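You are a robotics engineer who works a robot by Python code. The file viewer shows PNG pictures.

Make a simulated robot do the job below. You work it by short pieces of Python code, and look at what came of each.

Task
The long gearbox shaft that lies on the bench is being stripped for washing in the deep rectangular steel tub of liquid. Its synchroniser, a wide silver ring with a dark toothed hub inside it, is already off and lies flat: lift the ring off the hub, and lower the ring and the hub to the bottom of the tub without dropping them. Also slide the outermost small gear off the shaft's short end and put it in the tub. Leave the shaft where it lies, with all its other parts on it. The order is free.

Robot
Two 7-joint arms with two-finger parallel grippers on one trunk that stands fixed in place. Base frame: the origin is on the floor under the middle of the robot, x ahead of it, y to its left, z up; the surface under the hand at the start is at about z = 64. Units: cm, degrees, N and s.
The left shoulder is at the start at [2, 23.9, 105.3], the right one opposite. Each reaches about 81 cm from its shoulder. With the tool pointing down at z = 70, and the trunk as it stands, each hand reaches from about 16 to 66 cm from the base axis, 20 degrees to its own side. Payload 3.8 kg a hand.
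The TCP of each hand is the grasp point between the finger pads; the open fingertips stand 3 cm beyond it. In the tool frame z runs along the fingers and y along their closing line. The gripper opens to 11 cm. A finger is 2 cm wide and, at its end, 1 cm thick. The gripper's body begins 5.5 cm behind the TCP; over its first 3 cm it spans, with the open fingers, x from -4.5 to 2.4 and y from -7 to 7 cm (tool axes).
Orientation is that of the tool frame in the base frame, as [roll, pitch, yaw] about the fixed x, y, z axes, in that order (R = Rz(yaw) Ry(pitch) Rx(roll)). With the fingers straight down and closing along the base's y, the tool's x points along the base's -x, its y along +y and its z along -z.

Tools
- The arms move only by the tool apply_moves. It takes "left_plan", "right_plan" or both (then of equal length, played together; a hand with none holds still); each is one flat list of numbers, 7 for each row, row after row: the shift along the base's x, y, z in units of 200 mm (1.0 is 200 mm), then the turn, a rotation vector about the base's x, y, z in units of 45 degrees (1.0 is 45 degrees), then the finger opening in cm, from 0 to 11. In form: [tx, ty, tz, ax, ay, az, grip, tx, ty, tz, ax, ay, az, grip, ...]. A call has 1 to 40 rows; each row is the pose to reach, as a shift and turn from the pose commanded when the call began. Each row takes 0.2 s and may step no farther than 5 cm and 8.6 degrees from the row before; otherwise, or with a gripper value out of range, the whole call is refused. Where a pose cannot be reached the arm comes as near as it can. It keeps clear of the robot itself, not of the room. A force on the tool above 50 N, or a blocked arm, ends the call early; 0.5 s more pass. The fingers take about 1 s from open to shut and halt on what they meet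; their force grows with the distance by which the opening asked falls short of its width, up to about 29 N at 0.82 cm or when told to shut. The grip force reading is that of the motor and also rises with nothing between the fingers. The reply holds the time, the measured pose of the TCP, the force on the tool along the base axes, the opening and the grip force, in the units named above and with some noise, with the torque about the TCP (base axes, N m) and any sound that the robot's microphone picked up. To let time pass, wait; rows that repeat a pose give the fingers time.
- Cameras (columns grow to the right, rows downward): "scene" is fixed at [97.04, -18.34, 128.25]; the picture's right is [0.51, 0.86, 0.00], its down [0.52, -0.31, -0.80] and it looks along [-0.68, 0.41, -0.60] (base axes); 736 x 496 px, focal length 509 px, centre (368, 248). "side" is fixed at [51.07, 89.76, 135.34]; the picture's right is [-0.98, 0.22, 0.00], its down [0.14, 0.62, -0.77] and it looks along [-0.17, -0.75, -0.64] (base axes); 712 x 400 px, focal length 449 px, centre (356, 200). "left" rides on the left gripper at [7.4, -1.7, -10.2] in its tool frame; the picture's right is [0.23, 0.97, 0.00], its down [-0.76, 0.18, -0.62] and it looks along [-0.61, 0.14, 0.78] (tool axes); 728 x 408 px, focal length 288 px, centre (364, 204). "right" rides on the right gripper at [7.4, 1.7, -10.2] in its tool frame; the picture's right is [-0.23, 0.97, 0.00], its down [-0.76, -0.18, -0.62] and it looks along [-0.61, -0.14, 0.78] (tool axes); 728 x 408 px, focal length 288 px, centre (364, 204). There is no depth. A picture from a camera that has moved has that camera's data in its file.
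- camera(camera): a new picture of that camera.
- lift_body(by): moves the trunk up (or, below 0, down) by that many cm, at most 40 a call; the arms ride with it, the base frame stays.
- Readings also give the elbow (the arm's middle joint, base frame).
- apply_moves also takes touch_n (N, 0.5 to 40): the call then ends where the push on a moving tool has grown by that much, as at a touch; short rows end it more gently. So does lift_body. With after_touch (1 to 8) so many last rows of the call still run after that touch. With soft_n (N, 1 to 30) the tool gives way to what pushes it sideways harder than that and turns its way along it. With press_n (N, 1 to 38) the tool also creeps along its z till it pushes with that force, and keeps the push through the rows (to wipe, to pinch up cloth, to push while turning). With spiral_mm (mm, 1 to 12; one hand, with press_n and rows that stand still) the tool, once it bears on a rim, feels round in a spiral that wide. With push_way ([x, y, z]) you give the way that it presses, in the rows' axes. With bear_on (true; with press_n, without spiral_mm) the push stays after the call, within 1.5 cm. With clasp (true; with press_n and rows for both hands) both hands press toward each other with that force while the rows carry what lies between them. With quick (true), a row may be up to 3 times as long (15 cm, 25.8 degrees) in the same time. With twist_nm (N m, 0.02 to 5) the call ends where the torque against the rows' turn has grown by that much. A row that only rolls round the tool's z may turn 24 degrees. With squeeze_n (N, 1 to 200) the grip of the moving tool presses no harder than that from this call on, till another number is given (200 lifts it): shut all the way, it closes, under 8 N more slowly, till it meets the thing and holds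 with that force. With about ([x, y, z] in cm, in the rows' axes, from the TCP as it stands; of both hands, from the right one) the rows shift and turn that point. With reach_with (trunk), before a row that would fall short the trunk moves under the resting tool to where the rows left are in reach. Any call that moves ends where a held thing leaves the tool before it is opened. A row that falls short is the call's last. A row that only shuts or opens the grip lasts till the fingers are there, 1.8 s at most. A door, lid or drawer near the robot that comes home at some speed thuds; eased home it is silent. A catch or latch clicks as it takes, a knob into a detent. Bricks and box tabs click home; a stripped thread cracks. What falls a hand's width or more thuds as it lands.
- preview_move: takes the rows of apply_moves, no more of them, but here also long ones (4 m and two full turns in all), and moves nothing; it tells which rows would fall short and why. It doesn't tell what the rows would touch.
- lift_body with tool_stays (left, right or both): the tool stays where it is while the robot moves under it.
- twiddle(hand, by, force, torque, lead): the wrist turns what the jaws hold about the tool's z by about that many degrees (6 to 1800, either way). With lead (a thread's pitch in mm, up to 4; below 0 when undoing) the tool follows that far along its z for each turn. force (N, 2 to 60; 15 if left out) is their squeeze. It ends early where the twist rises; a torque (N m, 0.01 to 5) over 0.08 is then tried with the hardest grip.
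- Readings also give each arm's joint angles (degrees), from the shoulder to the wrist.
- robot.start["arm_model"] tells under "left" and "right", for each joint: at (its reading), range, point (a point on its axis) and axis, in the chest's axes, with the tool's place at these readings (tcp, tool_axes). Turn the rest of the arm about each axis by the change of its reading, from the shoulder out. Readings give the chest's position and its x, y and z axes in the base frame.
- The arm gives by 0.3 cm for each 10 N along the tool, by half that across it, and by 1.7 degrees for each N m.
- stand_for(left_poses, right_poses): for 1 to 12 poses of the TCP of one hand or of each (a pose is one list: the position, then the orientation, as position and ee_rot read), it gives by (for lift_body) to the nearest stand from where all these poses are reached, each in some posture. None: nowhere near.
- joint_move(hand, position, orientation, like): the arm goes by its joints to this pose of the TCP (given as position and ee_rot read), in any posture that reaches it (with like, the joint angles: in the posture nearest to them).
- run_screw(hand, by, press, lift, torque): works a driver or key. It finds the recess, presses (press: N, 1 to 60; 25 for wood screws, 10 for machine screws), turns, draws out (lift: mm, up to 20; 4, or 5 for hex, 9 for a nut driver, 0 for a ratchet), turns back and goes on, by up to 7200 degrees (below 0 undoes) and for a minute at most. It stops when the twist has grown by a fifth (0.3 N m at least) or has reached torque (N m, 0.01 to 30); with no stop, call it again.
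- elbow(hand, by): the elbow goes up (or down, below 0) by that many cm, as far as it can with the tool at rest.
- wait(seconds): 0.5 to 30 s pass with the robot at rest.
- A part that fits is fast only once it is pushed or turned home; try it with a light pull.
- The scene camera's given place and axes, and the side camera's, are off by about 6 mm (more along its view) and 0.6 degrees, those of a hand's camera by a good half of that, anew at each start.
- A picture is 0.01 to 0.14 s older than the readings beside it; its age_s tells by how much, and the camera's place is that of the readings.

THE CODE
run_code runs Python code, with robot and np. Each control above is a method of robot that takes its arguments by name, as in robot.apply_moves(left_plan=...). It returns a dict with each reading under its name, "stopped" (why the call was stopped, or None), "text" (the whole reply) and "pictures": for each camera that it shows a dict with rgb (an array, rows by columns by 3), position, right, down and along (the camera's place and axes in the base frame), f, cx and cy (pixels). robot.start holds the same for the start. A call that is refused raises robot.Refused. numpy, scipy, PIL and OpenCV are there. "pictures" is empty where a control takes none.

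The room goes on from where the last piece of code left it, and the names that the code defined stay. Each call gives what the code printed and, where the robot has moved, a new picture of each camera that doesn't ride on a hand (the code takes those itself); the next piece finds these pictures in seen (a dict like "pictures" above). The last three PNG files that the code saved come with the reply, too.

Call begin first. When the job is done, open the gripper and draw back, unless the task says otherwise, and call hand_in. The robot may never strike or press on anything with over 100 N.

Request:
begin()

```text
The code runs in /workdir/runs/start0.
time: 0.0
left_position: [34.26, 44.15, 103.96]
left_ee_rot: [-180.0, 0.0, -180.0]
left_ft_force: [-0.4, 0.2, -0.8]
left_moment: [0.02, -0.01, 0.02]
left_width: 11.01
left_grasp_force: 0.1
left_joint angles: [-4.9, 113.9, 18.8, 106.1, 116.7, -95.3, 22.4]
left_elbow: [5.97, 52.77, 118.98]
right_position: [41.94, 3.77, 98.99]
right_ee_rot: [180.0, -0.1, 179.9]
right_ft_force: [-0.7, -0.1, 0.6]
right_moment: [-0.01, -0.03, 0.01]
right_width: 11.01
right_grasp_force: 0.0
right_joint angles: [95.6, 4.9, -74.4, 83.5, -86.1, 106.5, -100.0]
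right_elbow: [34.04, -23.66, 109.13]
trunk travel left (down, up): [-15.0, 42.0]
chest position: [-0.01, 0.01, 105.39]
chest axes: [[1.0, 0.0, 0.0], [0.0, 1.0, 0.0], [0.0, 0.0, 1.0]]
at 0 s; pictures: scene, side
```

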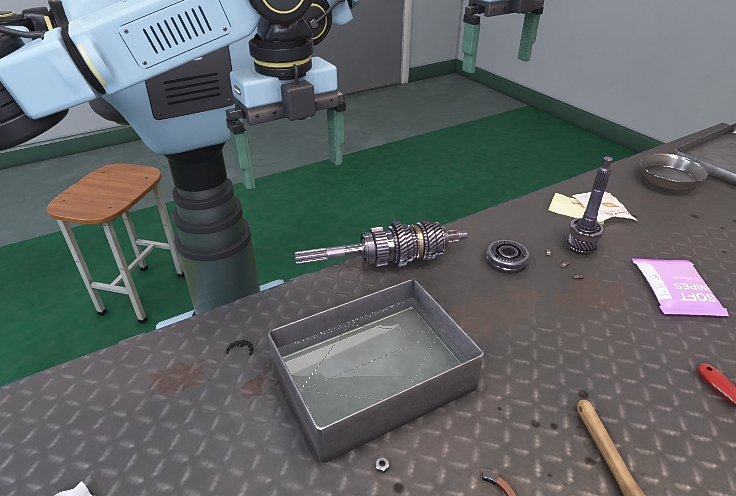

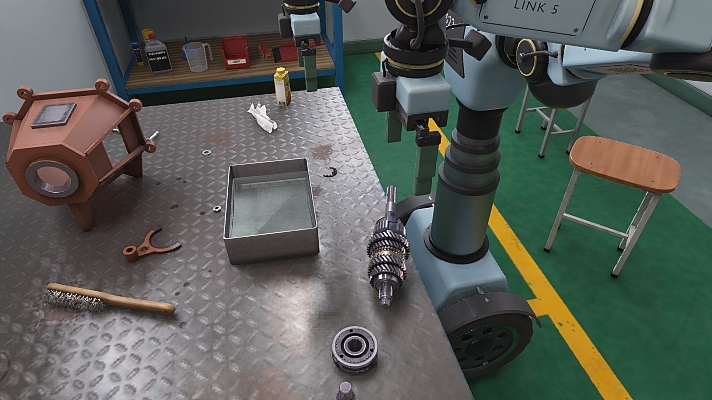

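```python
from PIL import Image
import cv2, json
print(robot.start.keys())
print(robot.start['text'] if 'text' in robot.start else '')
print(robot.start['arm_model'])
P={}
for c in ['scene','side','left','right']:
    r=robot.camera(camera=c); P[c]=r['pictures'][c]
    print(c,{k:v for k,v in P[c].items() if k!='rgb'})
def crop(p,box,s,name):
    im=Image.fromarray(np.asarray(p['rgb']).astype(np.uint8)).crop(box)
    im=im.resize((int(im.width*s),int(im.height*s)),Image.LANCZOS); im.save(name); return im
crop(P['scene'],(280,150,630,330),4,'a.png')
Image.fromarray(np.vstack([P['left']['rgb'],P['right']['rgb']])).save('b.png')
crop(P['side'],(300,170,450,400),5,'c.png')
```

```text
dict_keys(['stopped', 'text', 'time', 'left_position', 'left_ee_rot', 'left_ft_force', 'left_moment', 'left_width', 'left_grasp_force', 'left_joint angles', 'left_elbow', 'right_position', 'right_ee_rot', 'right_ft_force', 'right_moment', 'right_width', 'right_grasp_force', 'right_joint angles', 'right_elbow', 'trunk travel left (down, up)', 'chest position', 'chest axes', 'pictures', 'arm_model'])
time: 0.0
left_position: [34.26, 44.15, 103.96]
left_ee_rot: [-180.0, 0.0, -180.0]
left_ft_force: [-0.4, 0.2, -0.8]
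left_moment: [0.02, -0.01, 0.02]
left_width: 11.01
left_grasp_force: 0.1
left_joint angles: [-4.9, 113.9, 18.8, 106.1, 116.7, -95.3, 22.4]
left_elbow: [5.97, 52.77, 118.98]
right_position: [41.94, 3.77, 98.99]
right_ee_rot: [180.0, -0.1, 179.9]
right_ft_force: [-0.7, -0.1, 0.6]
right_moment: [-0.01, -0.03, 0.01]
right_width: 11.01
right_grasp_force: 0.0
right_joint angles: [95.6, 4.9, -74.4, 83.5, -86.1, 106.5, -100.0]
right_elbow: [34.04, -23.66, 109.13]
trunk travel left (down, up): [-15.0, 42.0]
chest position: [-0.01, 0.01, 105.39]
chest axes: [[1.0, 0.0, 0.0], [0.0, 1.0, 0.0], [0.0, 0.0, 1.0]]
{'left': {'at': [-4.87, 113.9, 18.76, 106.12, 116.65, -95.28, 22.43], 'range': [[-66.0, 170.0], [-23.0, 147.0], [-147.0, 147.0], [2.0, 144.0], [-164.0, 164.0], [-115.0, 115.0], [-172.0, 172.0]], 'point': [[2.0, 16.98, 0.0], [2.0, 23.88, 0.0], [2.33, 32.72, 3.9], [5.97, 52.97, 13.64], [15.64, 51.85, 15.84], [34.27, 44.18, 17.71], [34.27, 44.18, 12.21]], 'axis': [[0.0, -1.0, 0.0], [0.9964, 0.0, -0.0849], [-0.0344, -0.9142, -0.4037], [0.2469, 0.3837, -0.8899], [-0.9208, 0.379, -0.092], [-0.3806, -0.9247, -0.0002], [-0.0001, -0.0001, 1.0]], 'slides': [False, False, False, False, False, False, False], 'tcp': [34.27, 44.18, -1.29], 'tool_axes': [[-1.0, -0.0009, -0.0001], [-0.0009, 1.0, 0.0001], [0.0001, 0.0001, -1.0]]}, 'right': {'at': [95.6, 4.88, -74.43, 83.51, -86.08, 106.52, -100.04], 'range': [[-66.0, 170.0], [-23.0, 147.0], [-147.0, 147.0], [2.0, 144.0], [-164.0, 164.0], [-115.0, 115.0], [-172.0, 172.0]], 'point': [[2.0, -16.98, 0.0], [2.0, -23.88, 0.0], [11.59, -24.7, 0.94], [34.13, -23.79, 3.95], [38.62, -15.37, 6.85], [42.0, 3.74, 12.6], [42.0, 3.74, 7.1]], 'axis': [[0.0, -1.0, 0.0], [0.0976, 0.0, -0.9952], [0.9916, -0.0851, 0.0972], [-0.1167, -0.2674, 0.9565], [0.1671, 0.944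, 0.2843], [-0.9847, 0.1743, 0.0], [0.0, 0.0, -1.0]], 'slides': [False, False, False, False, False, False, False], 'tcp': [42.0, 3.74, -6.4], 'tool_axes': [[-1.0, 0.0, 0.0], [0.0, 1.0, 0.0], [0.0, 0.0, -1.0]]}}
scene {'position': array([ 97.04, -18.34, 128.25]), 'right': array([0.5142, 0.8577, 0.    ]), 'down': array([ 0.5182, -0.3106, -0.7969]), 'along': array([-0.6835,  0.4097, -0.6042]), 'f': 508.6, 'cx': 368.0, 'cy': 248.0, 'age_s': 0.092}
side {'position': array([ 51.07,  89.76, 135.34]), 'right': array([-0.9765,  0.2154,  0.    ]), 'down': array([ 0.1378,  0.6244, -0.7688]), 'along': array([-0.1656, -0.7508, -0.6395]), 'f': 449.2, 'cx': 356.0, 'cy': 200.0, 'age_s': 0.044}
left {'position': array([ 26.79,  42.47, 114.33]), 'right': array([-2.278e-01,  9.737e-01, -3.000e-04]), 'down': array([0.7617, 0.1784, 0.6229]), 'along': array([ 0.6066,  0.1417, -0.7823]), 'f': 287.9, 'cx': 364.0, 'cy': 204.0, 'age_s': 0.047}
right {'position': array([ 34.62,   5.35, 109.05]), 'right': array([ 0.2279,  0.9737, -0.0013]), 'down': array([ 0.7621, -0.1775,  0.6226]), 'along': array([ 0.606 , -0.1429, -0.7826]), 'f': 287.9, 'cx': 364.0, 'cy': 204.0, 'age_s': 0.044}
at 0 s; pictures: a.png, b.png, c.png
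```

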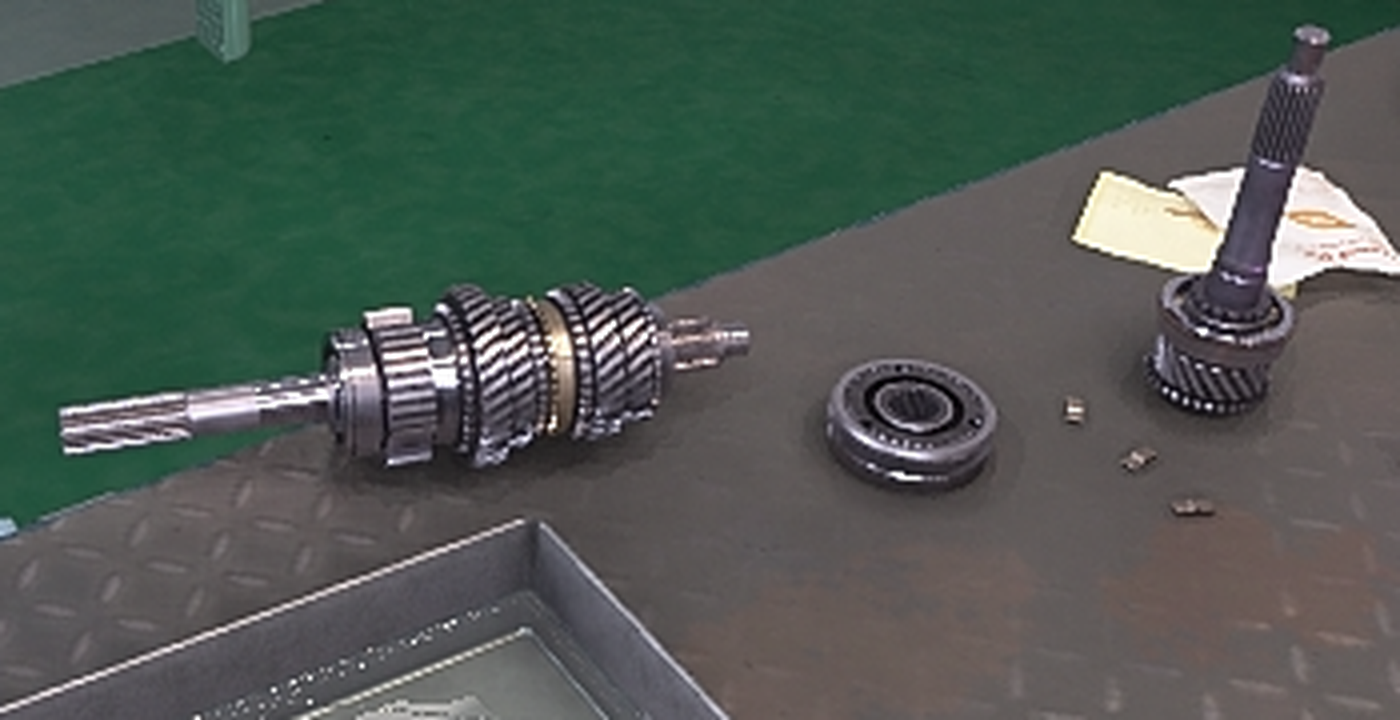

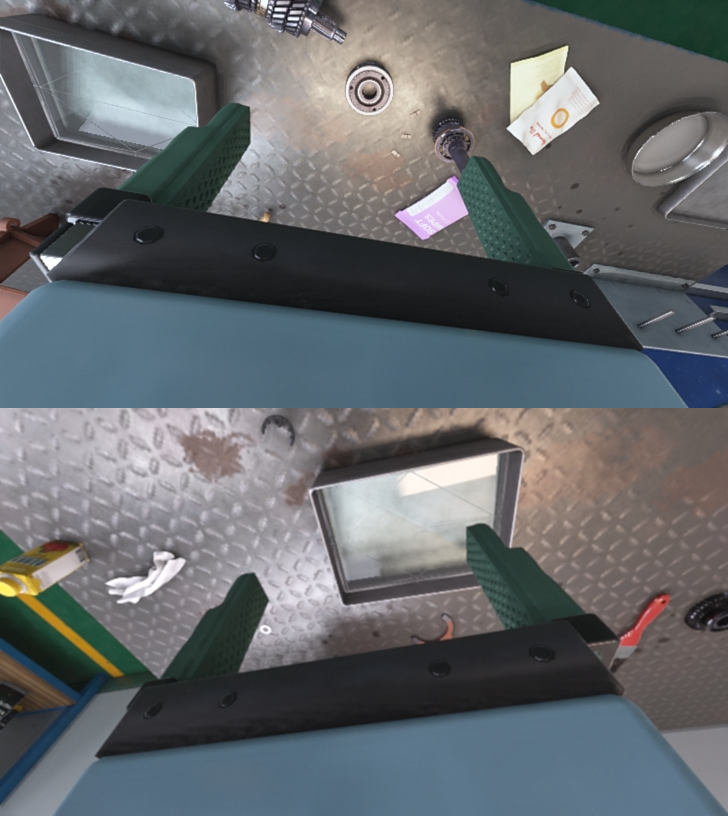

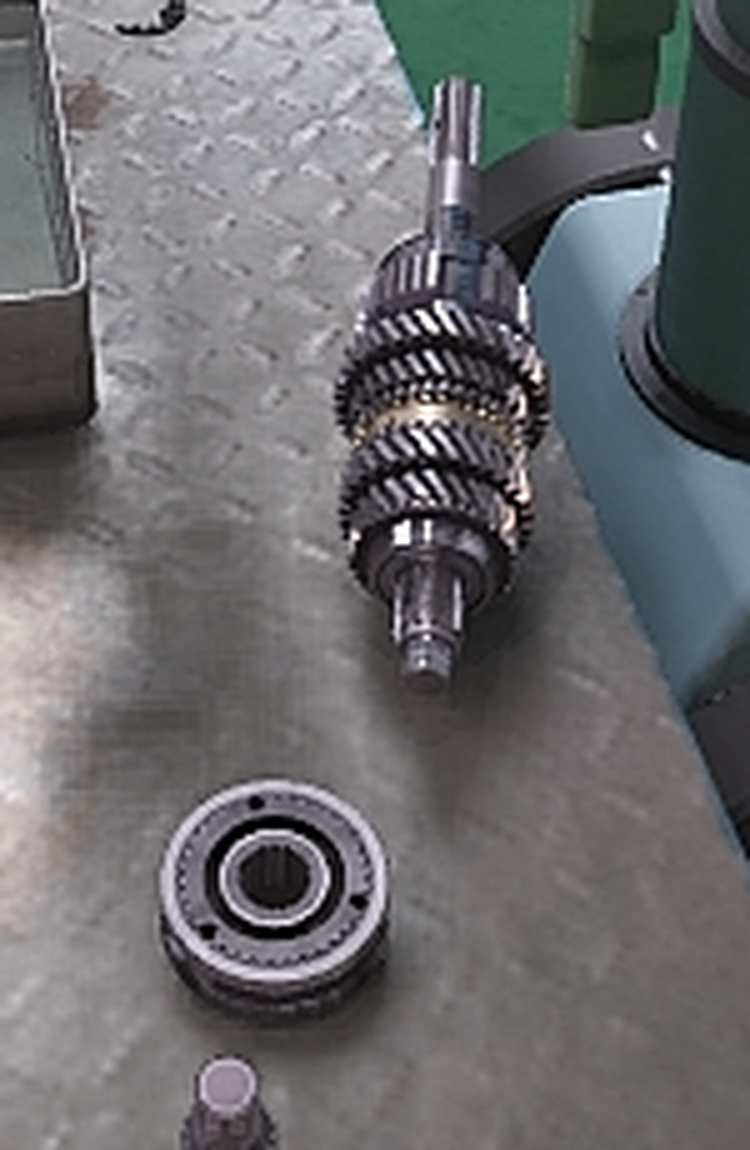

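```python
from scipy.spatial.transform import Rotation as Rot
np.set_printoptions(precision=2,suppress=True,linewidth=150)
def ray(p,u,v):
    d=np.array(p['along'])+np.array(p['right'])*(u-p['cx'])/p['f']+np.array(p['down'])*(v-p['cy'])/p['f']
    return np.array(p['position'],float),d/np.linalg.norm(d)
def onz(p,u,v,z):
    o,d=ray(p,u,v); return o+d*(z-o[2])/d[2]
def proj(p,X):
    d=np.asarray(X,float)-np.array(p['position']); w=d@np.array(p['along'])
    return np.stack([p['cx']+p['f']*(d@np.array(p['right']))/w,p['cy']+p['f']*(d@np.array(p['down']))/w],-1)
def tri(*obs):
    A=np.zeros((3,3));b=np.zeros(3)
    for p,u,v in obs:
        o,d=ray(p,u,v);M=np.eye(3)-np.outer(d,d);A+=M;b+=M@o
    X=np.linalg.solve(A,b)
    return X,[np.round(proj(p,X)-[u,v],1) for p,u,v in obs]
S,D,L,R_=P['scene'],P['side'],P['left'],P['right']
print('sync',tri((S,280+912/4,150+402/4),(D,300+275/5,170+880/5),(L,370,90)))
print('short tip',tri((S,280+748/4,150+339/4),(D,300+427/5,170+675/5),(L,345,39)))
print('long tip',tri((S,280+62/4,150+431/4),(D,300+458/5,170+92/5)))
print('input top',tri((S,280+1312/4,150+36/4),(D,300+227/5,170+1085/5)))
print('tub',tri((S,413,280),(D,317,228),(R_,524,449-408)))
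print('tub',tri((S,268,332),(D,306,158),(R_,310,490-408)))
print('tub',tri((S,319,429),(D,230,166),(R_,343,605-408)))
print('tub',tri((S,484,354),(D,224,238)))
print('nut',tri((S,382,464),(D,217,209),(R_,266,630-408)))
```

```text
sync (array([41.56, 47.1 , 65.92]), [array([-2.9,  0.5]), array([1.6, 0.4]), array([1. , 4.4])])
short tip (array([34.87, 41.63, 68.07]), [array([-3.2, -0.9]), array([0.5, 1.7]), array([0.4, 4.7])])
long tip (array([24.57,  8.88, 68.34]), [array([-0.6, -0.7]), array([-0.4,  0.6])])
input top (array([46.72, 63.56, 84.45]), [array([-1. , -0.5]), array([-1.3,  1.1])])
tub (array([44.5 , 21.95, 71.52]), [array([-0.8,  0.1]), array([-0.7,  0.1]), array([ 1.1, -0.9])])
tub (array([43.23, -3.68, 71.63]), [array([ 0.3, -0.2]), array([0.1, 0.2]), array([-0.6,  0.3])])
tub (array([61.78, -4.55, 71.34]), [array([-1. , -0.2]), array([0.3, 0.5]), array([0.4, 0.8])])
tub (array([63.24, 21.24, 71.8 ]), [array([-1.3, -0.8]), array([-0.9,  0.6])])
nut (array([66.01, -6.17, 67.7 ]), [array([-58.7,  14. ]), array([ -1.4, -32.2]), array([ 76.2, -16.8])])
at 0 s; pictures: none, as the robot has not moved
```

```python
last=dict(robot.start)
CMD={}
def Rm(rpy): return Rot.from_euler('xyz',rpy,degrees=True)
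def meas(h): return np.array(last[h+'_position'],float),Rm(last[h+'_ee_rot'])
for h in ['left','right']:
    p,r=meas(h); CMD[h]=[p,r,11.0]
CMD['left'][1]=Rm([180,0,180]);CMD['right'][1]=Rm([180,0,180])
def show(r,hs=('left','right')):
    print('t',r.get('time'),'stopped:',r.get('stopped'))
    for h in hs:
        print(' ',h,r[h+'_position'],r[h+'_ee_rot'],'F',r[h+'_ft_force'],'M',r[h+'_moment'],'w',r[h+'_width'],'gf',r[h+'_grasp_force'])
    for l in r['text'].split('\n'):
        k=l.split(':')[0]
        if not (k.startswith('left_') or k.startswith('right_') or k in('time','chest position','chest axes','trunk travel left (down, up)')): print('  >',l)
def upd(r):
    for k,v in r.items():
        if k!='pictures': last[k]=v
    return r
def resync(h):
    p,r=meas(h); CMD[h][0]=p; CMD[h][1]=r
def rows_for(h,way,step=2.5,astep=6.0,n=None):
    p0,r0,g0=CMD[h]; rows=[]; pp,rp,gp=p0,r0,g0
    for (p,r,g) in way:
        p=pp if p is None else np.array(p,float); r=rp if r is None else r; g=gp if g is None else g
        rv=(r*rp.inv()).as_rotvec()
        k=n or max(1,int(np.ceil(np.linalg.norm(p-pp)/step-1e-9)),int(np.ceil(np.degrees(np.linalg.norm(rv))/astep-1e-9)))
        for i in range(1,k+1):
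            s=i/k; pi=pp+(p-pp)*s; ri=Rot.from_rotvec(rv*s)*rp
            rows.append(list((pi-p0)/20)+list(np.degrees((ri*r0.inv()).as_rotvec())/45)+[g])
        pp,rp,gp=p,r,g
    return rows,[pp,rp,gp]
def go(h,p=None,r=None,g=None,step=2.5,astep=6.0,n=None,hold=0,quiet=False,way=None,**kw):
    rows,end=rows_for(h,way or [(p,r,g)],step,astep,n)
    rows+= [rows[-1]]*hold
    assert len(rows)<=40,len(rows)
    res=upd(robot.apply_moves(**{h+'_plan':[float(x) for row in rows for x in row]},**kw))
    CMD[h]=end
    pm,rm=meas(h)
    if res['stopped'] or np.linalg.norm(pm-end[0])>0.7 or np.degrees((rm*end[1].inv()).magnitude())>3 or any(k in kw for k in('soft_n','press_n')):
        resync(h); 
        if not quiet: print('  (resync)')
    if not quiet: show(res,(h,))
    return res
def prev(h,p=None,r=None,g=None,step=4,astep=8,way=None):
    rows,end=rows_for(h,way or [(p,r,g)],step,astep)
    res=robot.preview_move(**{h+'_plan':[float(x) for row in rows for x in row]})
    print(res['text']); return res
def cam(c,name=None,s=2):
    p=robot.camera(camera=c)['pictures'][c]
    if name: crop(p,(0,0,p['rgb'].shape[1],p['rgb'].shape[0]),s,name)
    return p
def down(yaw=0): return Rot.from_euler('z',yaw,degrees=True)*Rm([180,0,180])
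def tilt(R,ax,deg): # about tool axis
    return R*Rot.from_euler(ax,deg,degrees=True)
prev('left',[38,47,82],down())
go('left',[38,47,82],down())
L1=cam('left','a.png')
print(last['left_joint angles'],last['left_elbow'])
```

```text
every row is in reach
t 2.3 stopped: None
  left [37.91, 47.21, 82.1] [-180.0, 0.0, -180.0] F [-0.2, 0.0, 1.4] M [0.01, 0.02, -0.02] w 11.01 gf 0.1
  > left joints allow a turn about the tool's z of: [190.0, -180.0]
[-36.2, 110.8, 15.0, 103.7, 102.1, -64.4, 20.2] [11.28, 53.92, 113.55]
at 2 s; pictures: scene, side, a.png
```

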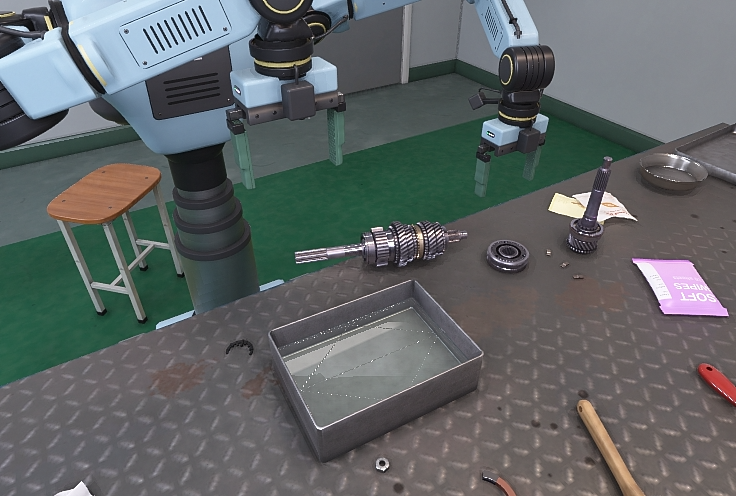

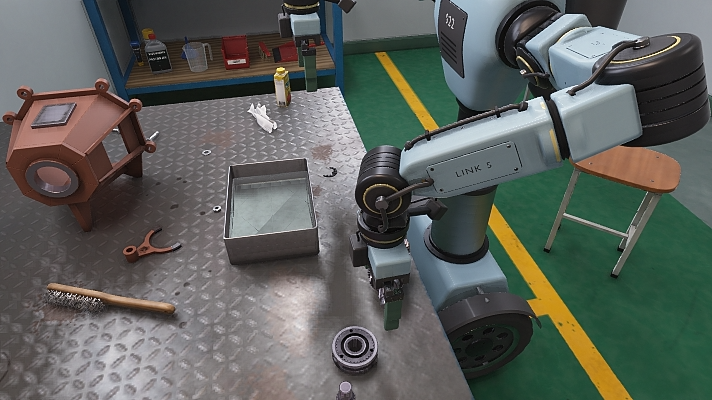

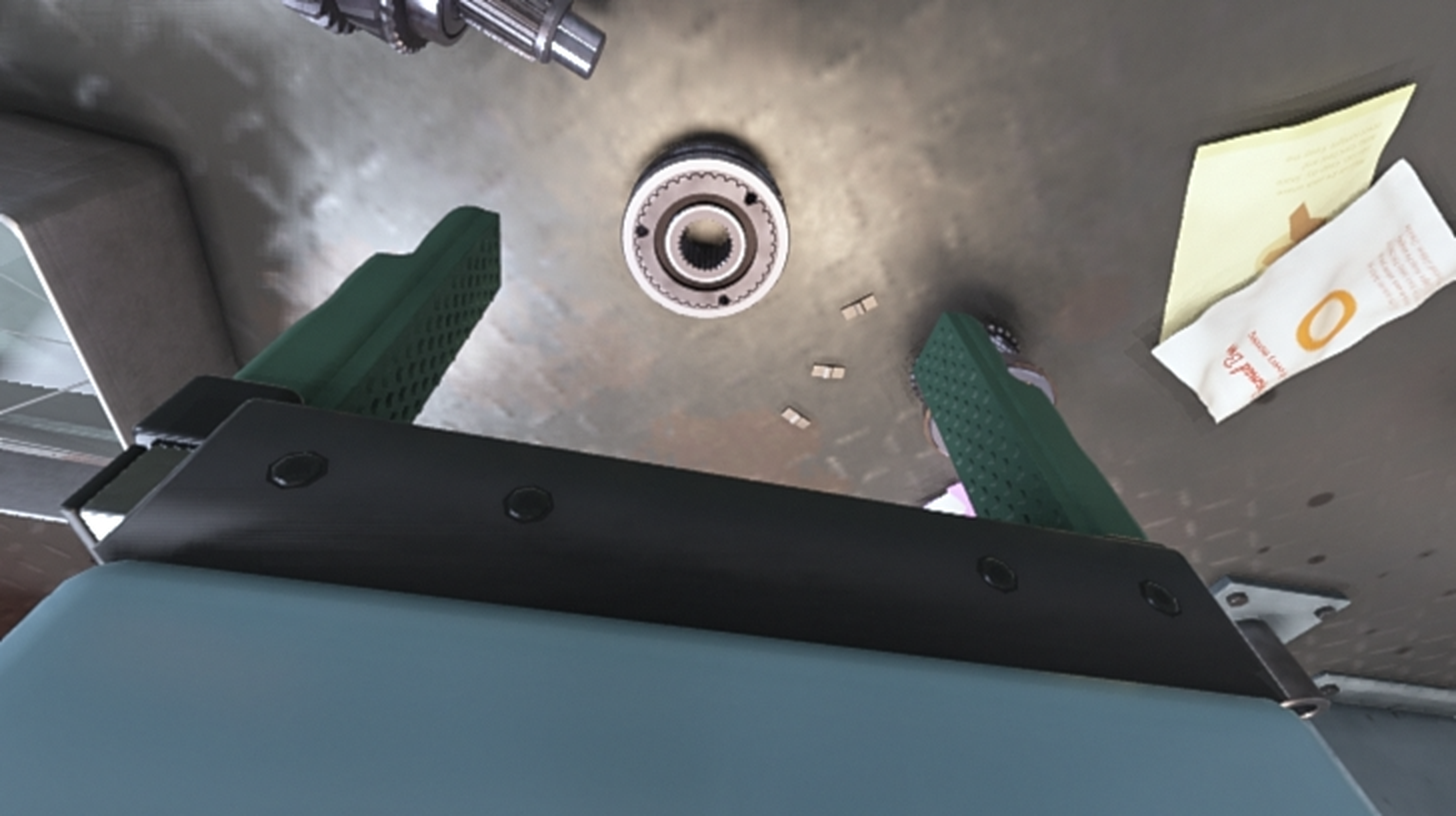

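```python
go('left',[41.5,47,74],down(),hold=2)
L2=cam('left'); crop(L2,(240,20,500,220),5,'a.png')
go('left',[41.5,47,80],down(),quiet=True)
go('left',[30,35,79],down(-17),hold=2)
L3=cam('left','b.png')
go('left',[26,22,79],down(-17),hold=2)
L4=cam('left','c.png')
```

```text
t 3.6 stopped: None
  left [41.4, 47.01, 74.01] [-180.0, 0.0, -180.0] F [-0.9, -0.3, -0.3] M [0.01, -0.01, -0.01] w 11.01 gf 0.2
  > left joints allow a turn about the tool's z of: [190.0, -180.0]
t 6.7 stopped: None
  left [29.82, 34.99, 79.07] [-179.9, -0.2, 163.1] F [-0.3, -0.1, -0.3] M [0.02, -0.02, -0.03] w 11.01 gf 0.1
  > left joints allow a turn about the tool's z of: [200.0, -130.0]
t 8.5 stopped: None
  left [25.76, 22.06, 79.07] [-179.9, -0.2, 163.2] F [-0.2, 0.0, -0.4] M [-0.04, 0.02, 0.01] w 11.01 gf 0.0
  > left joints allow a turn about the tool's z of: [250.0, -100.0]
at 8 s; pictures: scene, side, a.png, b.png, c.png
```

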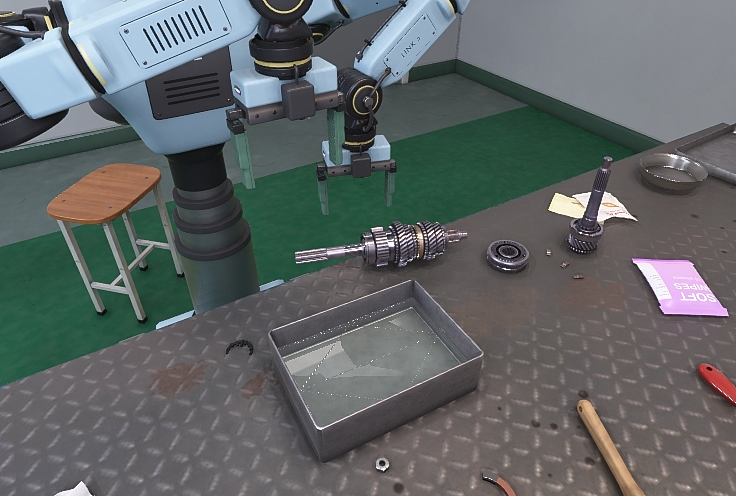

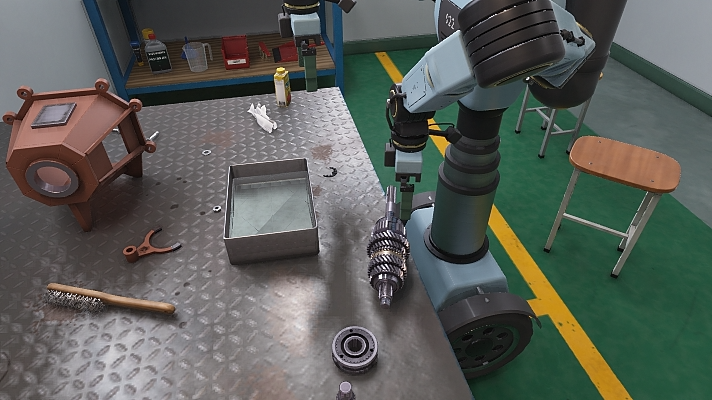

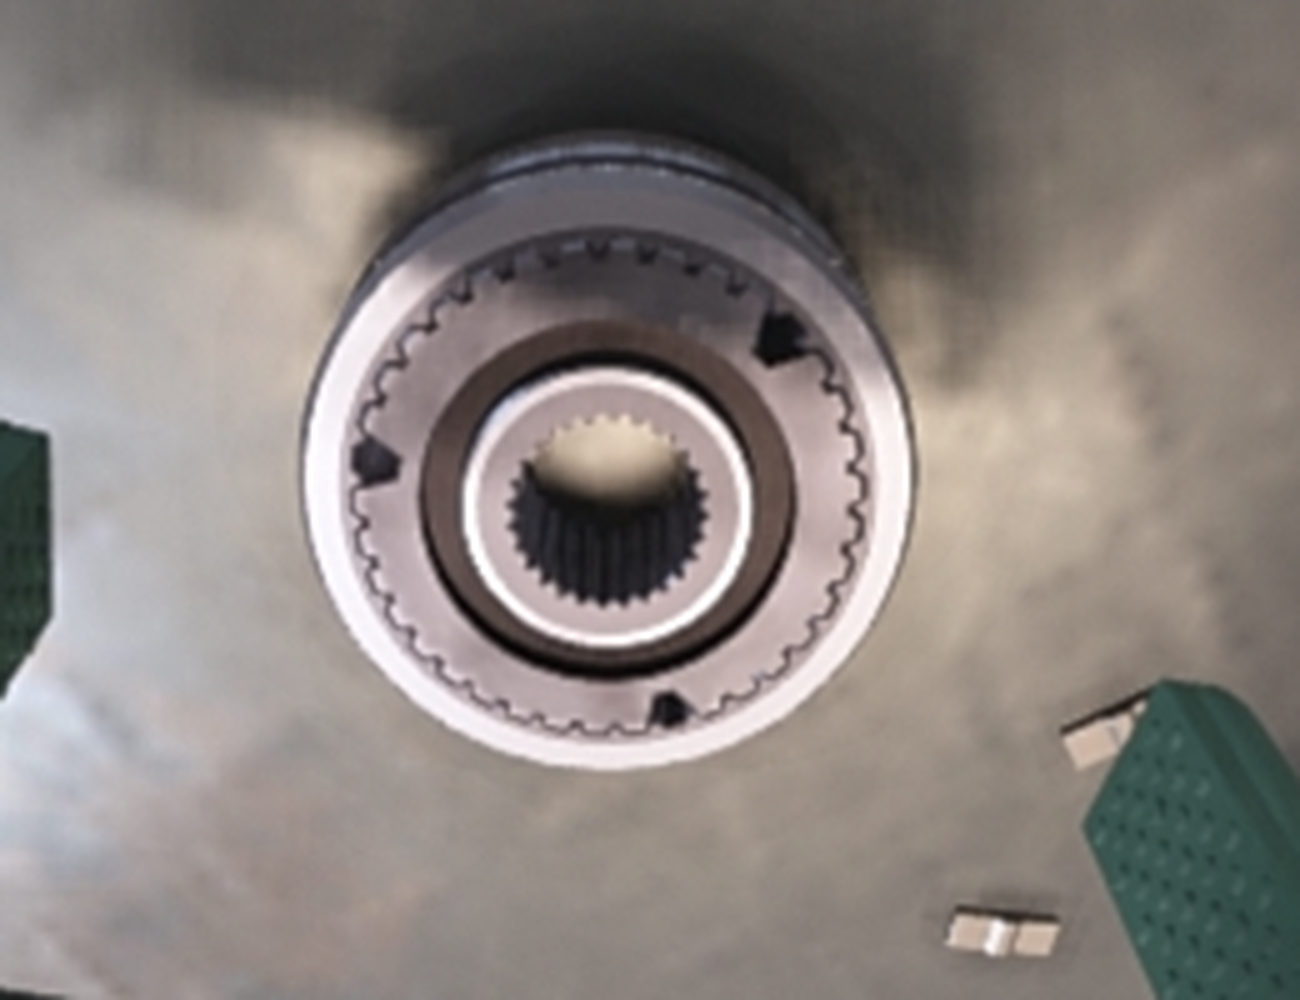

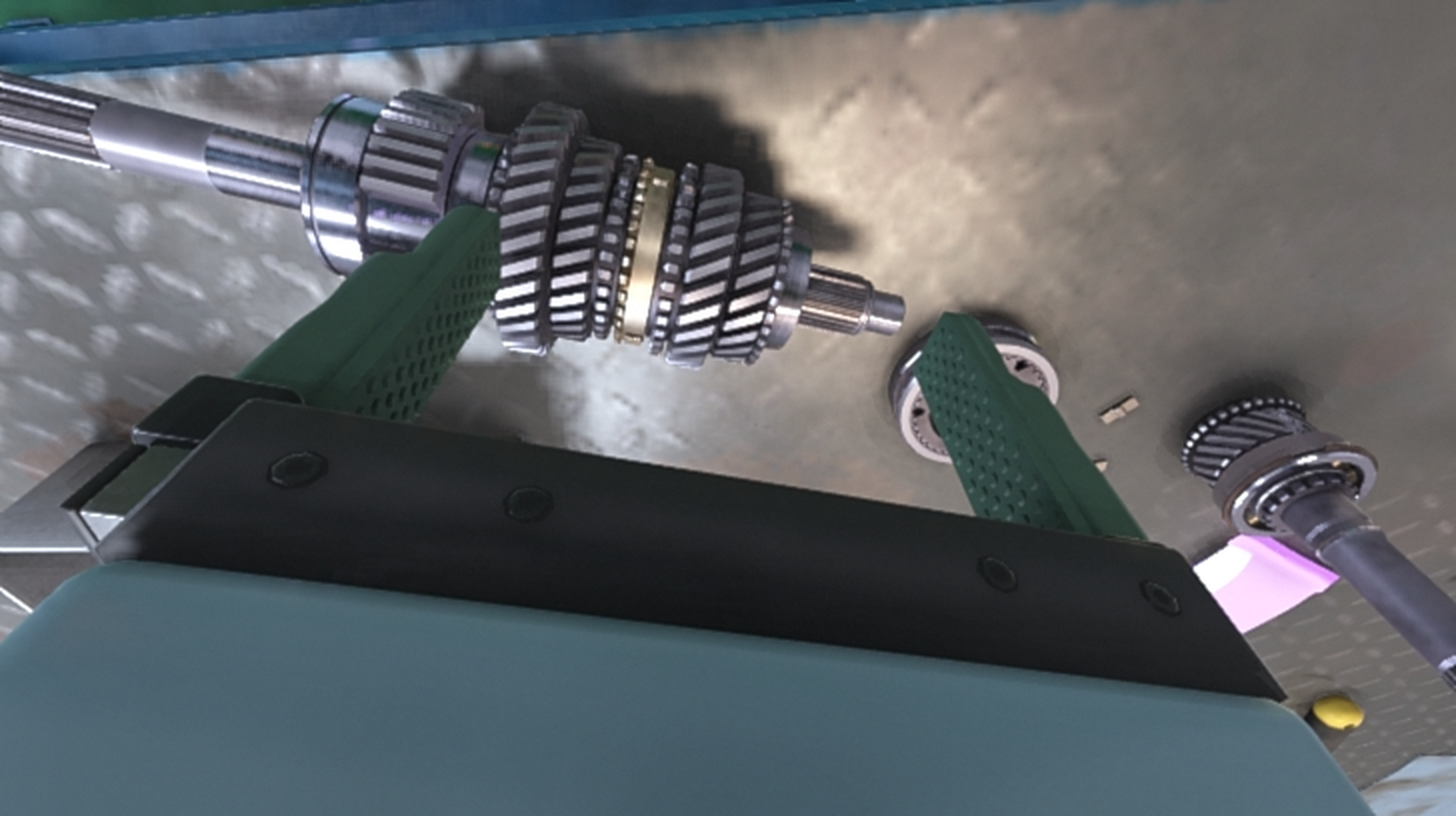

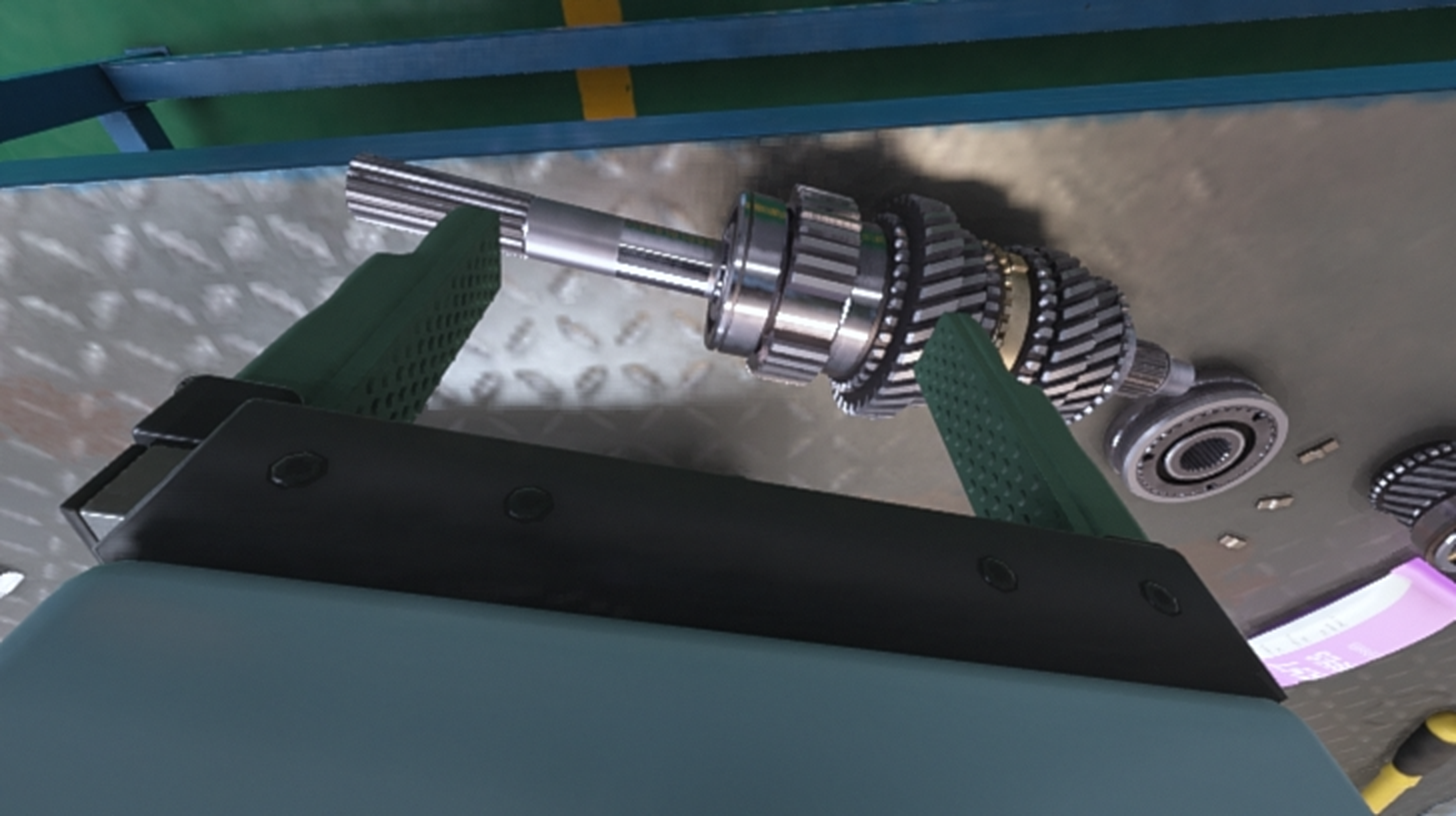

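```python
go('left',[33,37.5,79],down(-17),quiet=True)
go('left',[33,37.5,76],down(-17),hold=2)
L5=cam('left'); crop(L5,(200,20,520,240),4.5,'a.png')
go('left',[37,38,76],down(-17),hold=2)
L6=cam('left'); crop(L6,(180,0,500,220),4.5,'b.png')
go('left',[35,44,76],down(-17),hold=2)
L7=cam('left'); crop(L7,(140,0,460,220),4.5,'c.png')
```

```text
t 11.1 stopped: None
  left [32.92, 37.46, 76.11] [180.0, -0.1, 163.1] F [0.5, -0.1, 0.1] M [0.0, 0.0, 0.01] w 11.01 gf 0.1
  > left joints allow a turn about the tool's z of: [200.0, -140.0]
t 12.0 stopped: None
  left [36.88, 37.91, 76.11] [-179.9, -0.2, 163.1] F [0.0, 0.4, 0.0] M [0.0, -0.03, 0.01] w 11.01 gf 0.1
  > left joints allow a turn about the tool's z of: [190.0, -160.0]
t 13.1 stopped: None
  left [34.86, 43.97, 76.16] [-179.9, -0.1, 163.1] F [0.6, 0.7, 0.1] M [0.05, -0.01, 0.03] w 11.01 gf 0.0
  > left joints allow a turn about the tool's z of: [180.0, -160.0]
at 13 s; pictures: scene, side, a.png, b.png, c.png
```

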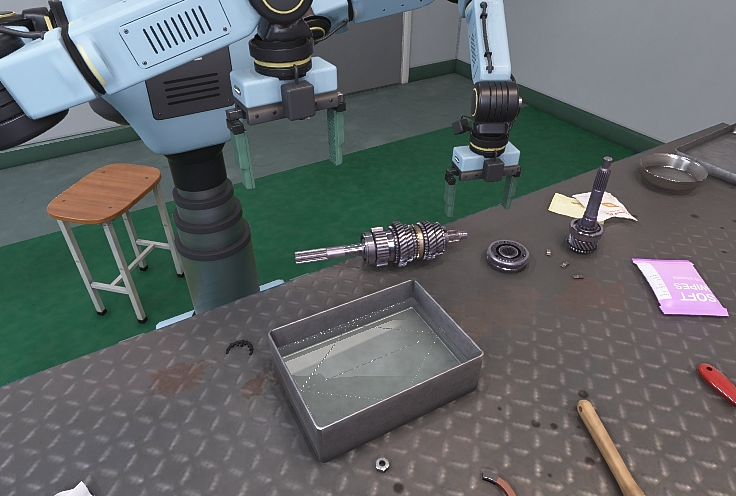

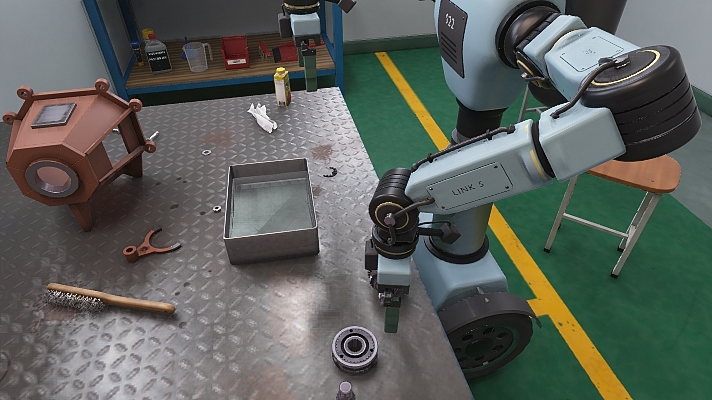

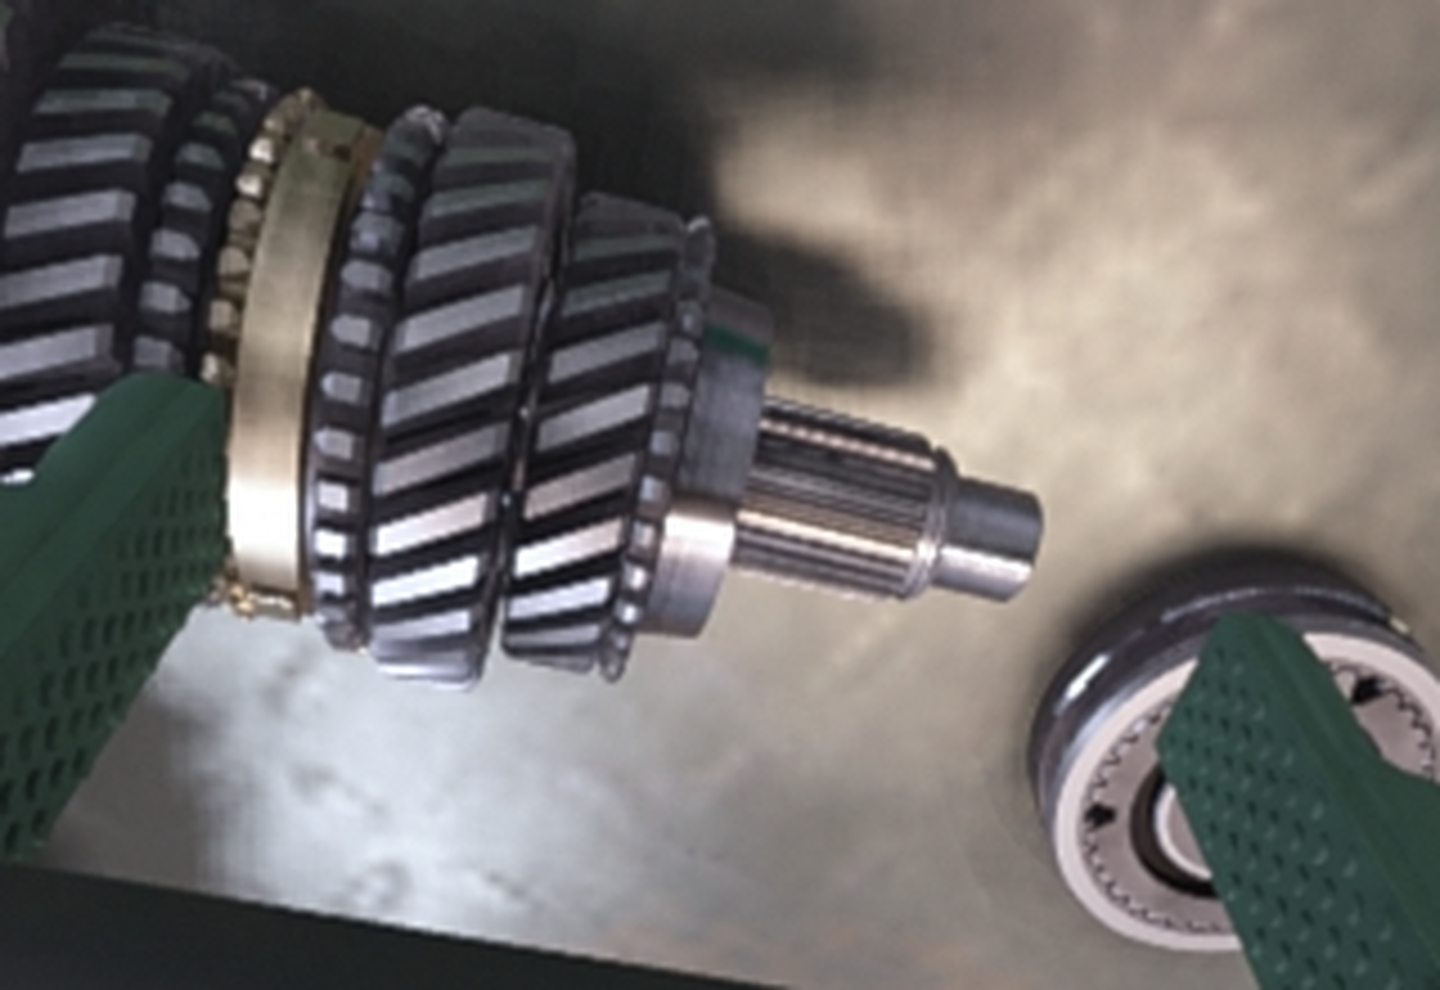

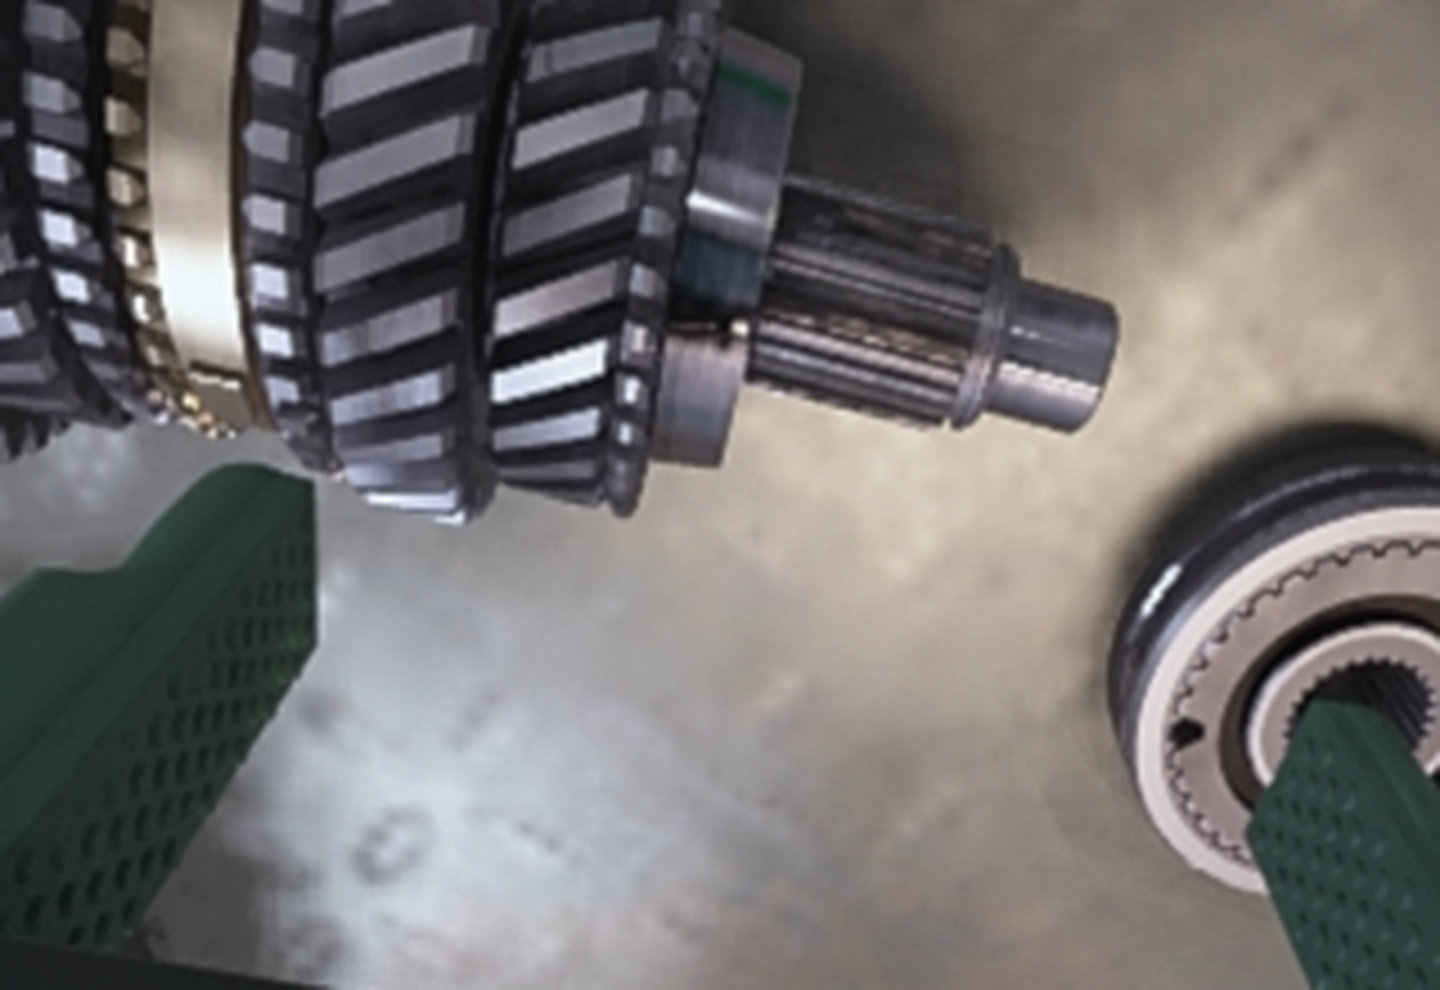

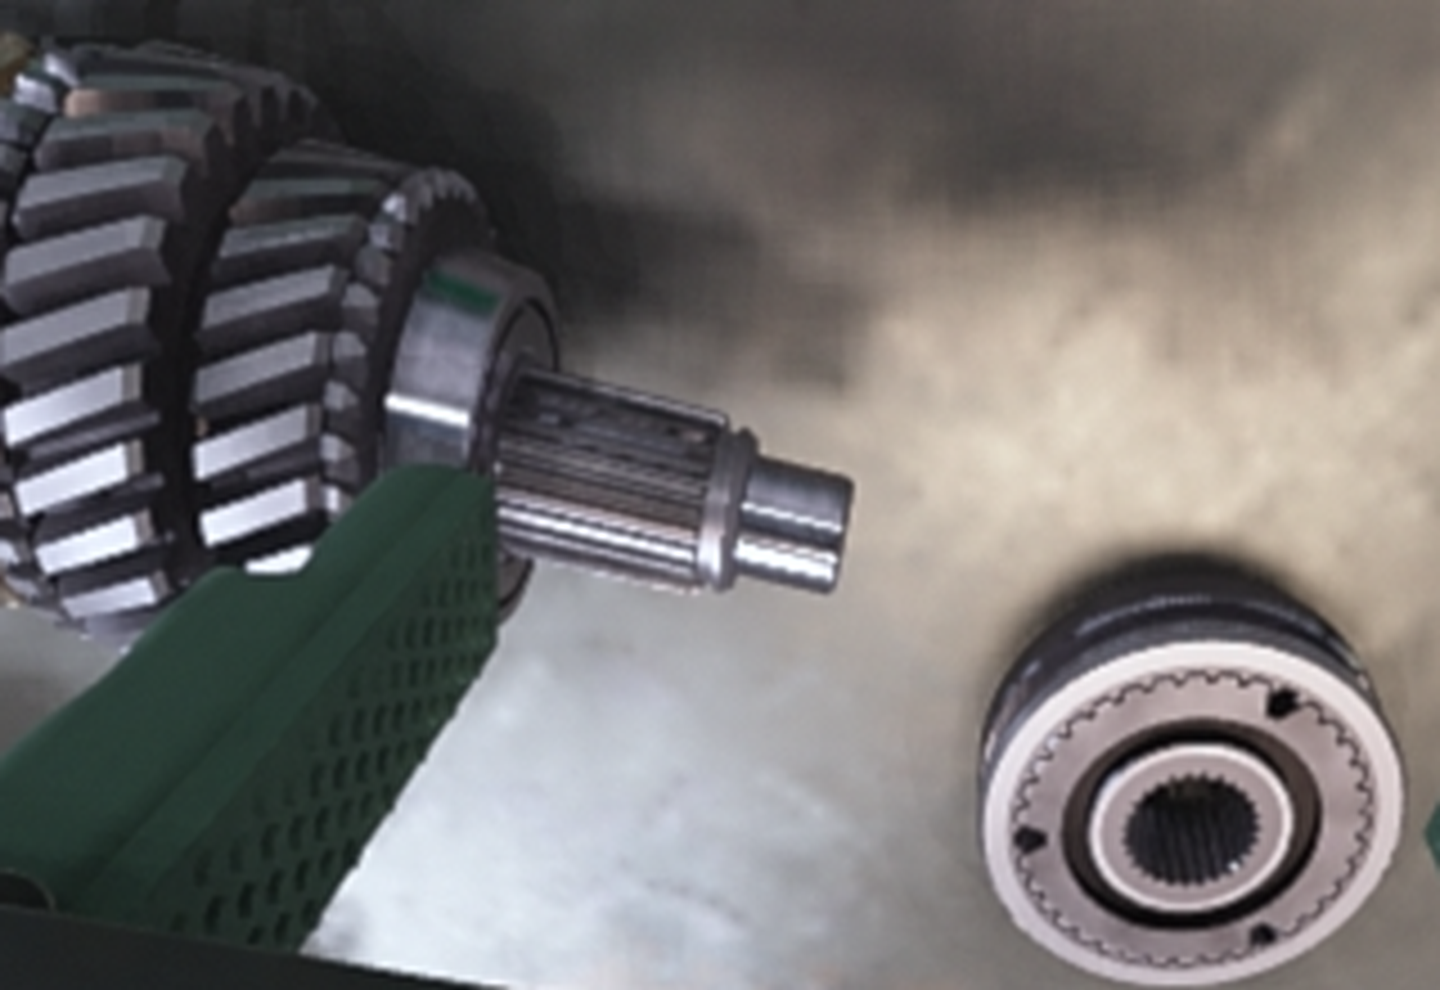

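```python
def snap(h='left'):
    r=upd(robot.camera(camera=h)); p=dict(r['pictures'][h]); p['tcp'],p['R']=meas(h); return p
r=robot.camera(camera='left'); print(r.keys()); print(r['text'])
go('left',[41,46.5,77],down(0),hold=3,quiet=True); V=[snap()]
go('left',[41,46.5,77],down(-100),hold=3); V.append(snap())
go('left',[39,44,77],down(-107),hold=3,quiet=True); V.append(snap())
go('left',[41,46.5,77],down(80),hold=3); V.append(snap())
print(last['left_joint angles'])
W=np.vstack([np.hstack([V[0]['rgb'],V[1]['rgb']]),np.hstack([V[2]['rgb'],V[3]['rgb']])])
Image.fromarray(W).save('a.png')
```

```text
dict_keys(['stopped', 'text', 'taken', 'pictures'])
taken
t 18.5 stopped: None
  left [40.95, 46.5, 77.1] [179.9, -0.1, 80.0] F [-1.1, 0.5, -0.6] M [0.0, -0.01, 0.01] w 11.01 gf 0.0
  > left joints allow a turn about the tool's z of: [90.0, -280.0]
  (resync)
t 23.3 stopped: None
  left [40.21, 45.3, 77.0] [-179.7, 0.0, -17.0] F [-0.3, -0.3, 0.1] M [0.03, -0.01, 0.0] w 11.01 gf 0.0
  > left hand out of reach, approached as far as the arm can: row 16 (row 16: joint 1, 7 at its end (1 is at the shoulder); short by 0.2 cm and 5.0 degrees)
  > left joints allow a turn about the tool's z of: [0.0, -340.0]
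[-66.1, 109.1, 42.8, 99.5, 93.6, -64.7, -172.4]
at 23 s; pictures: scene, side, a.png
```

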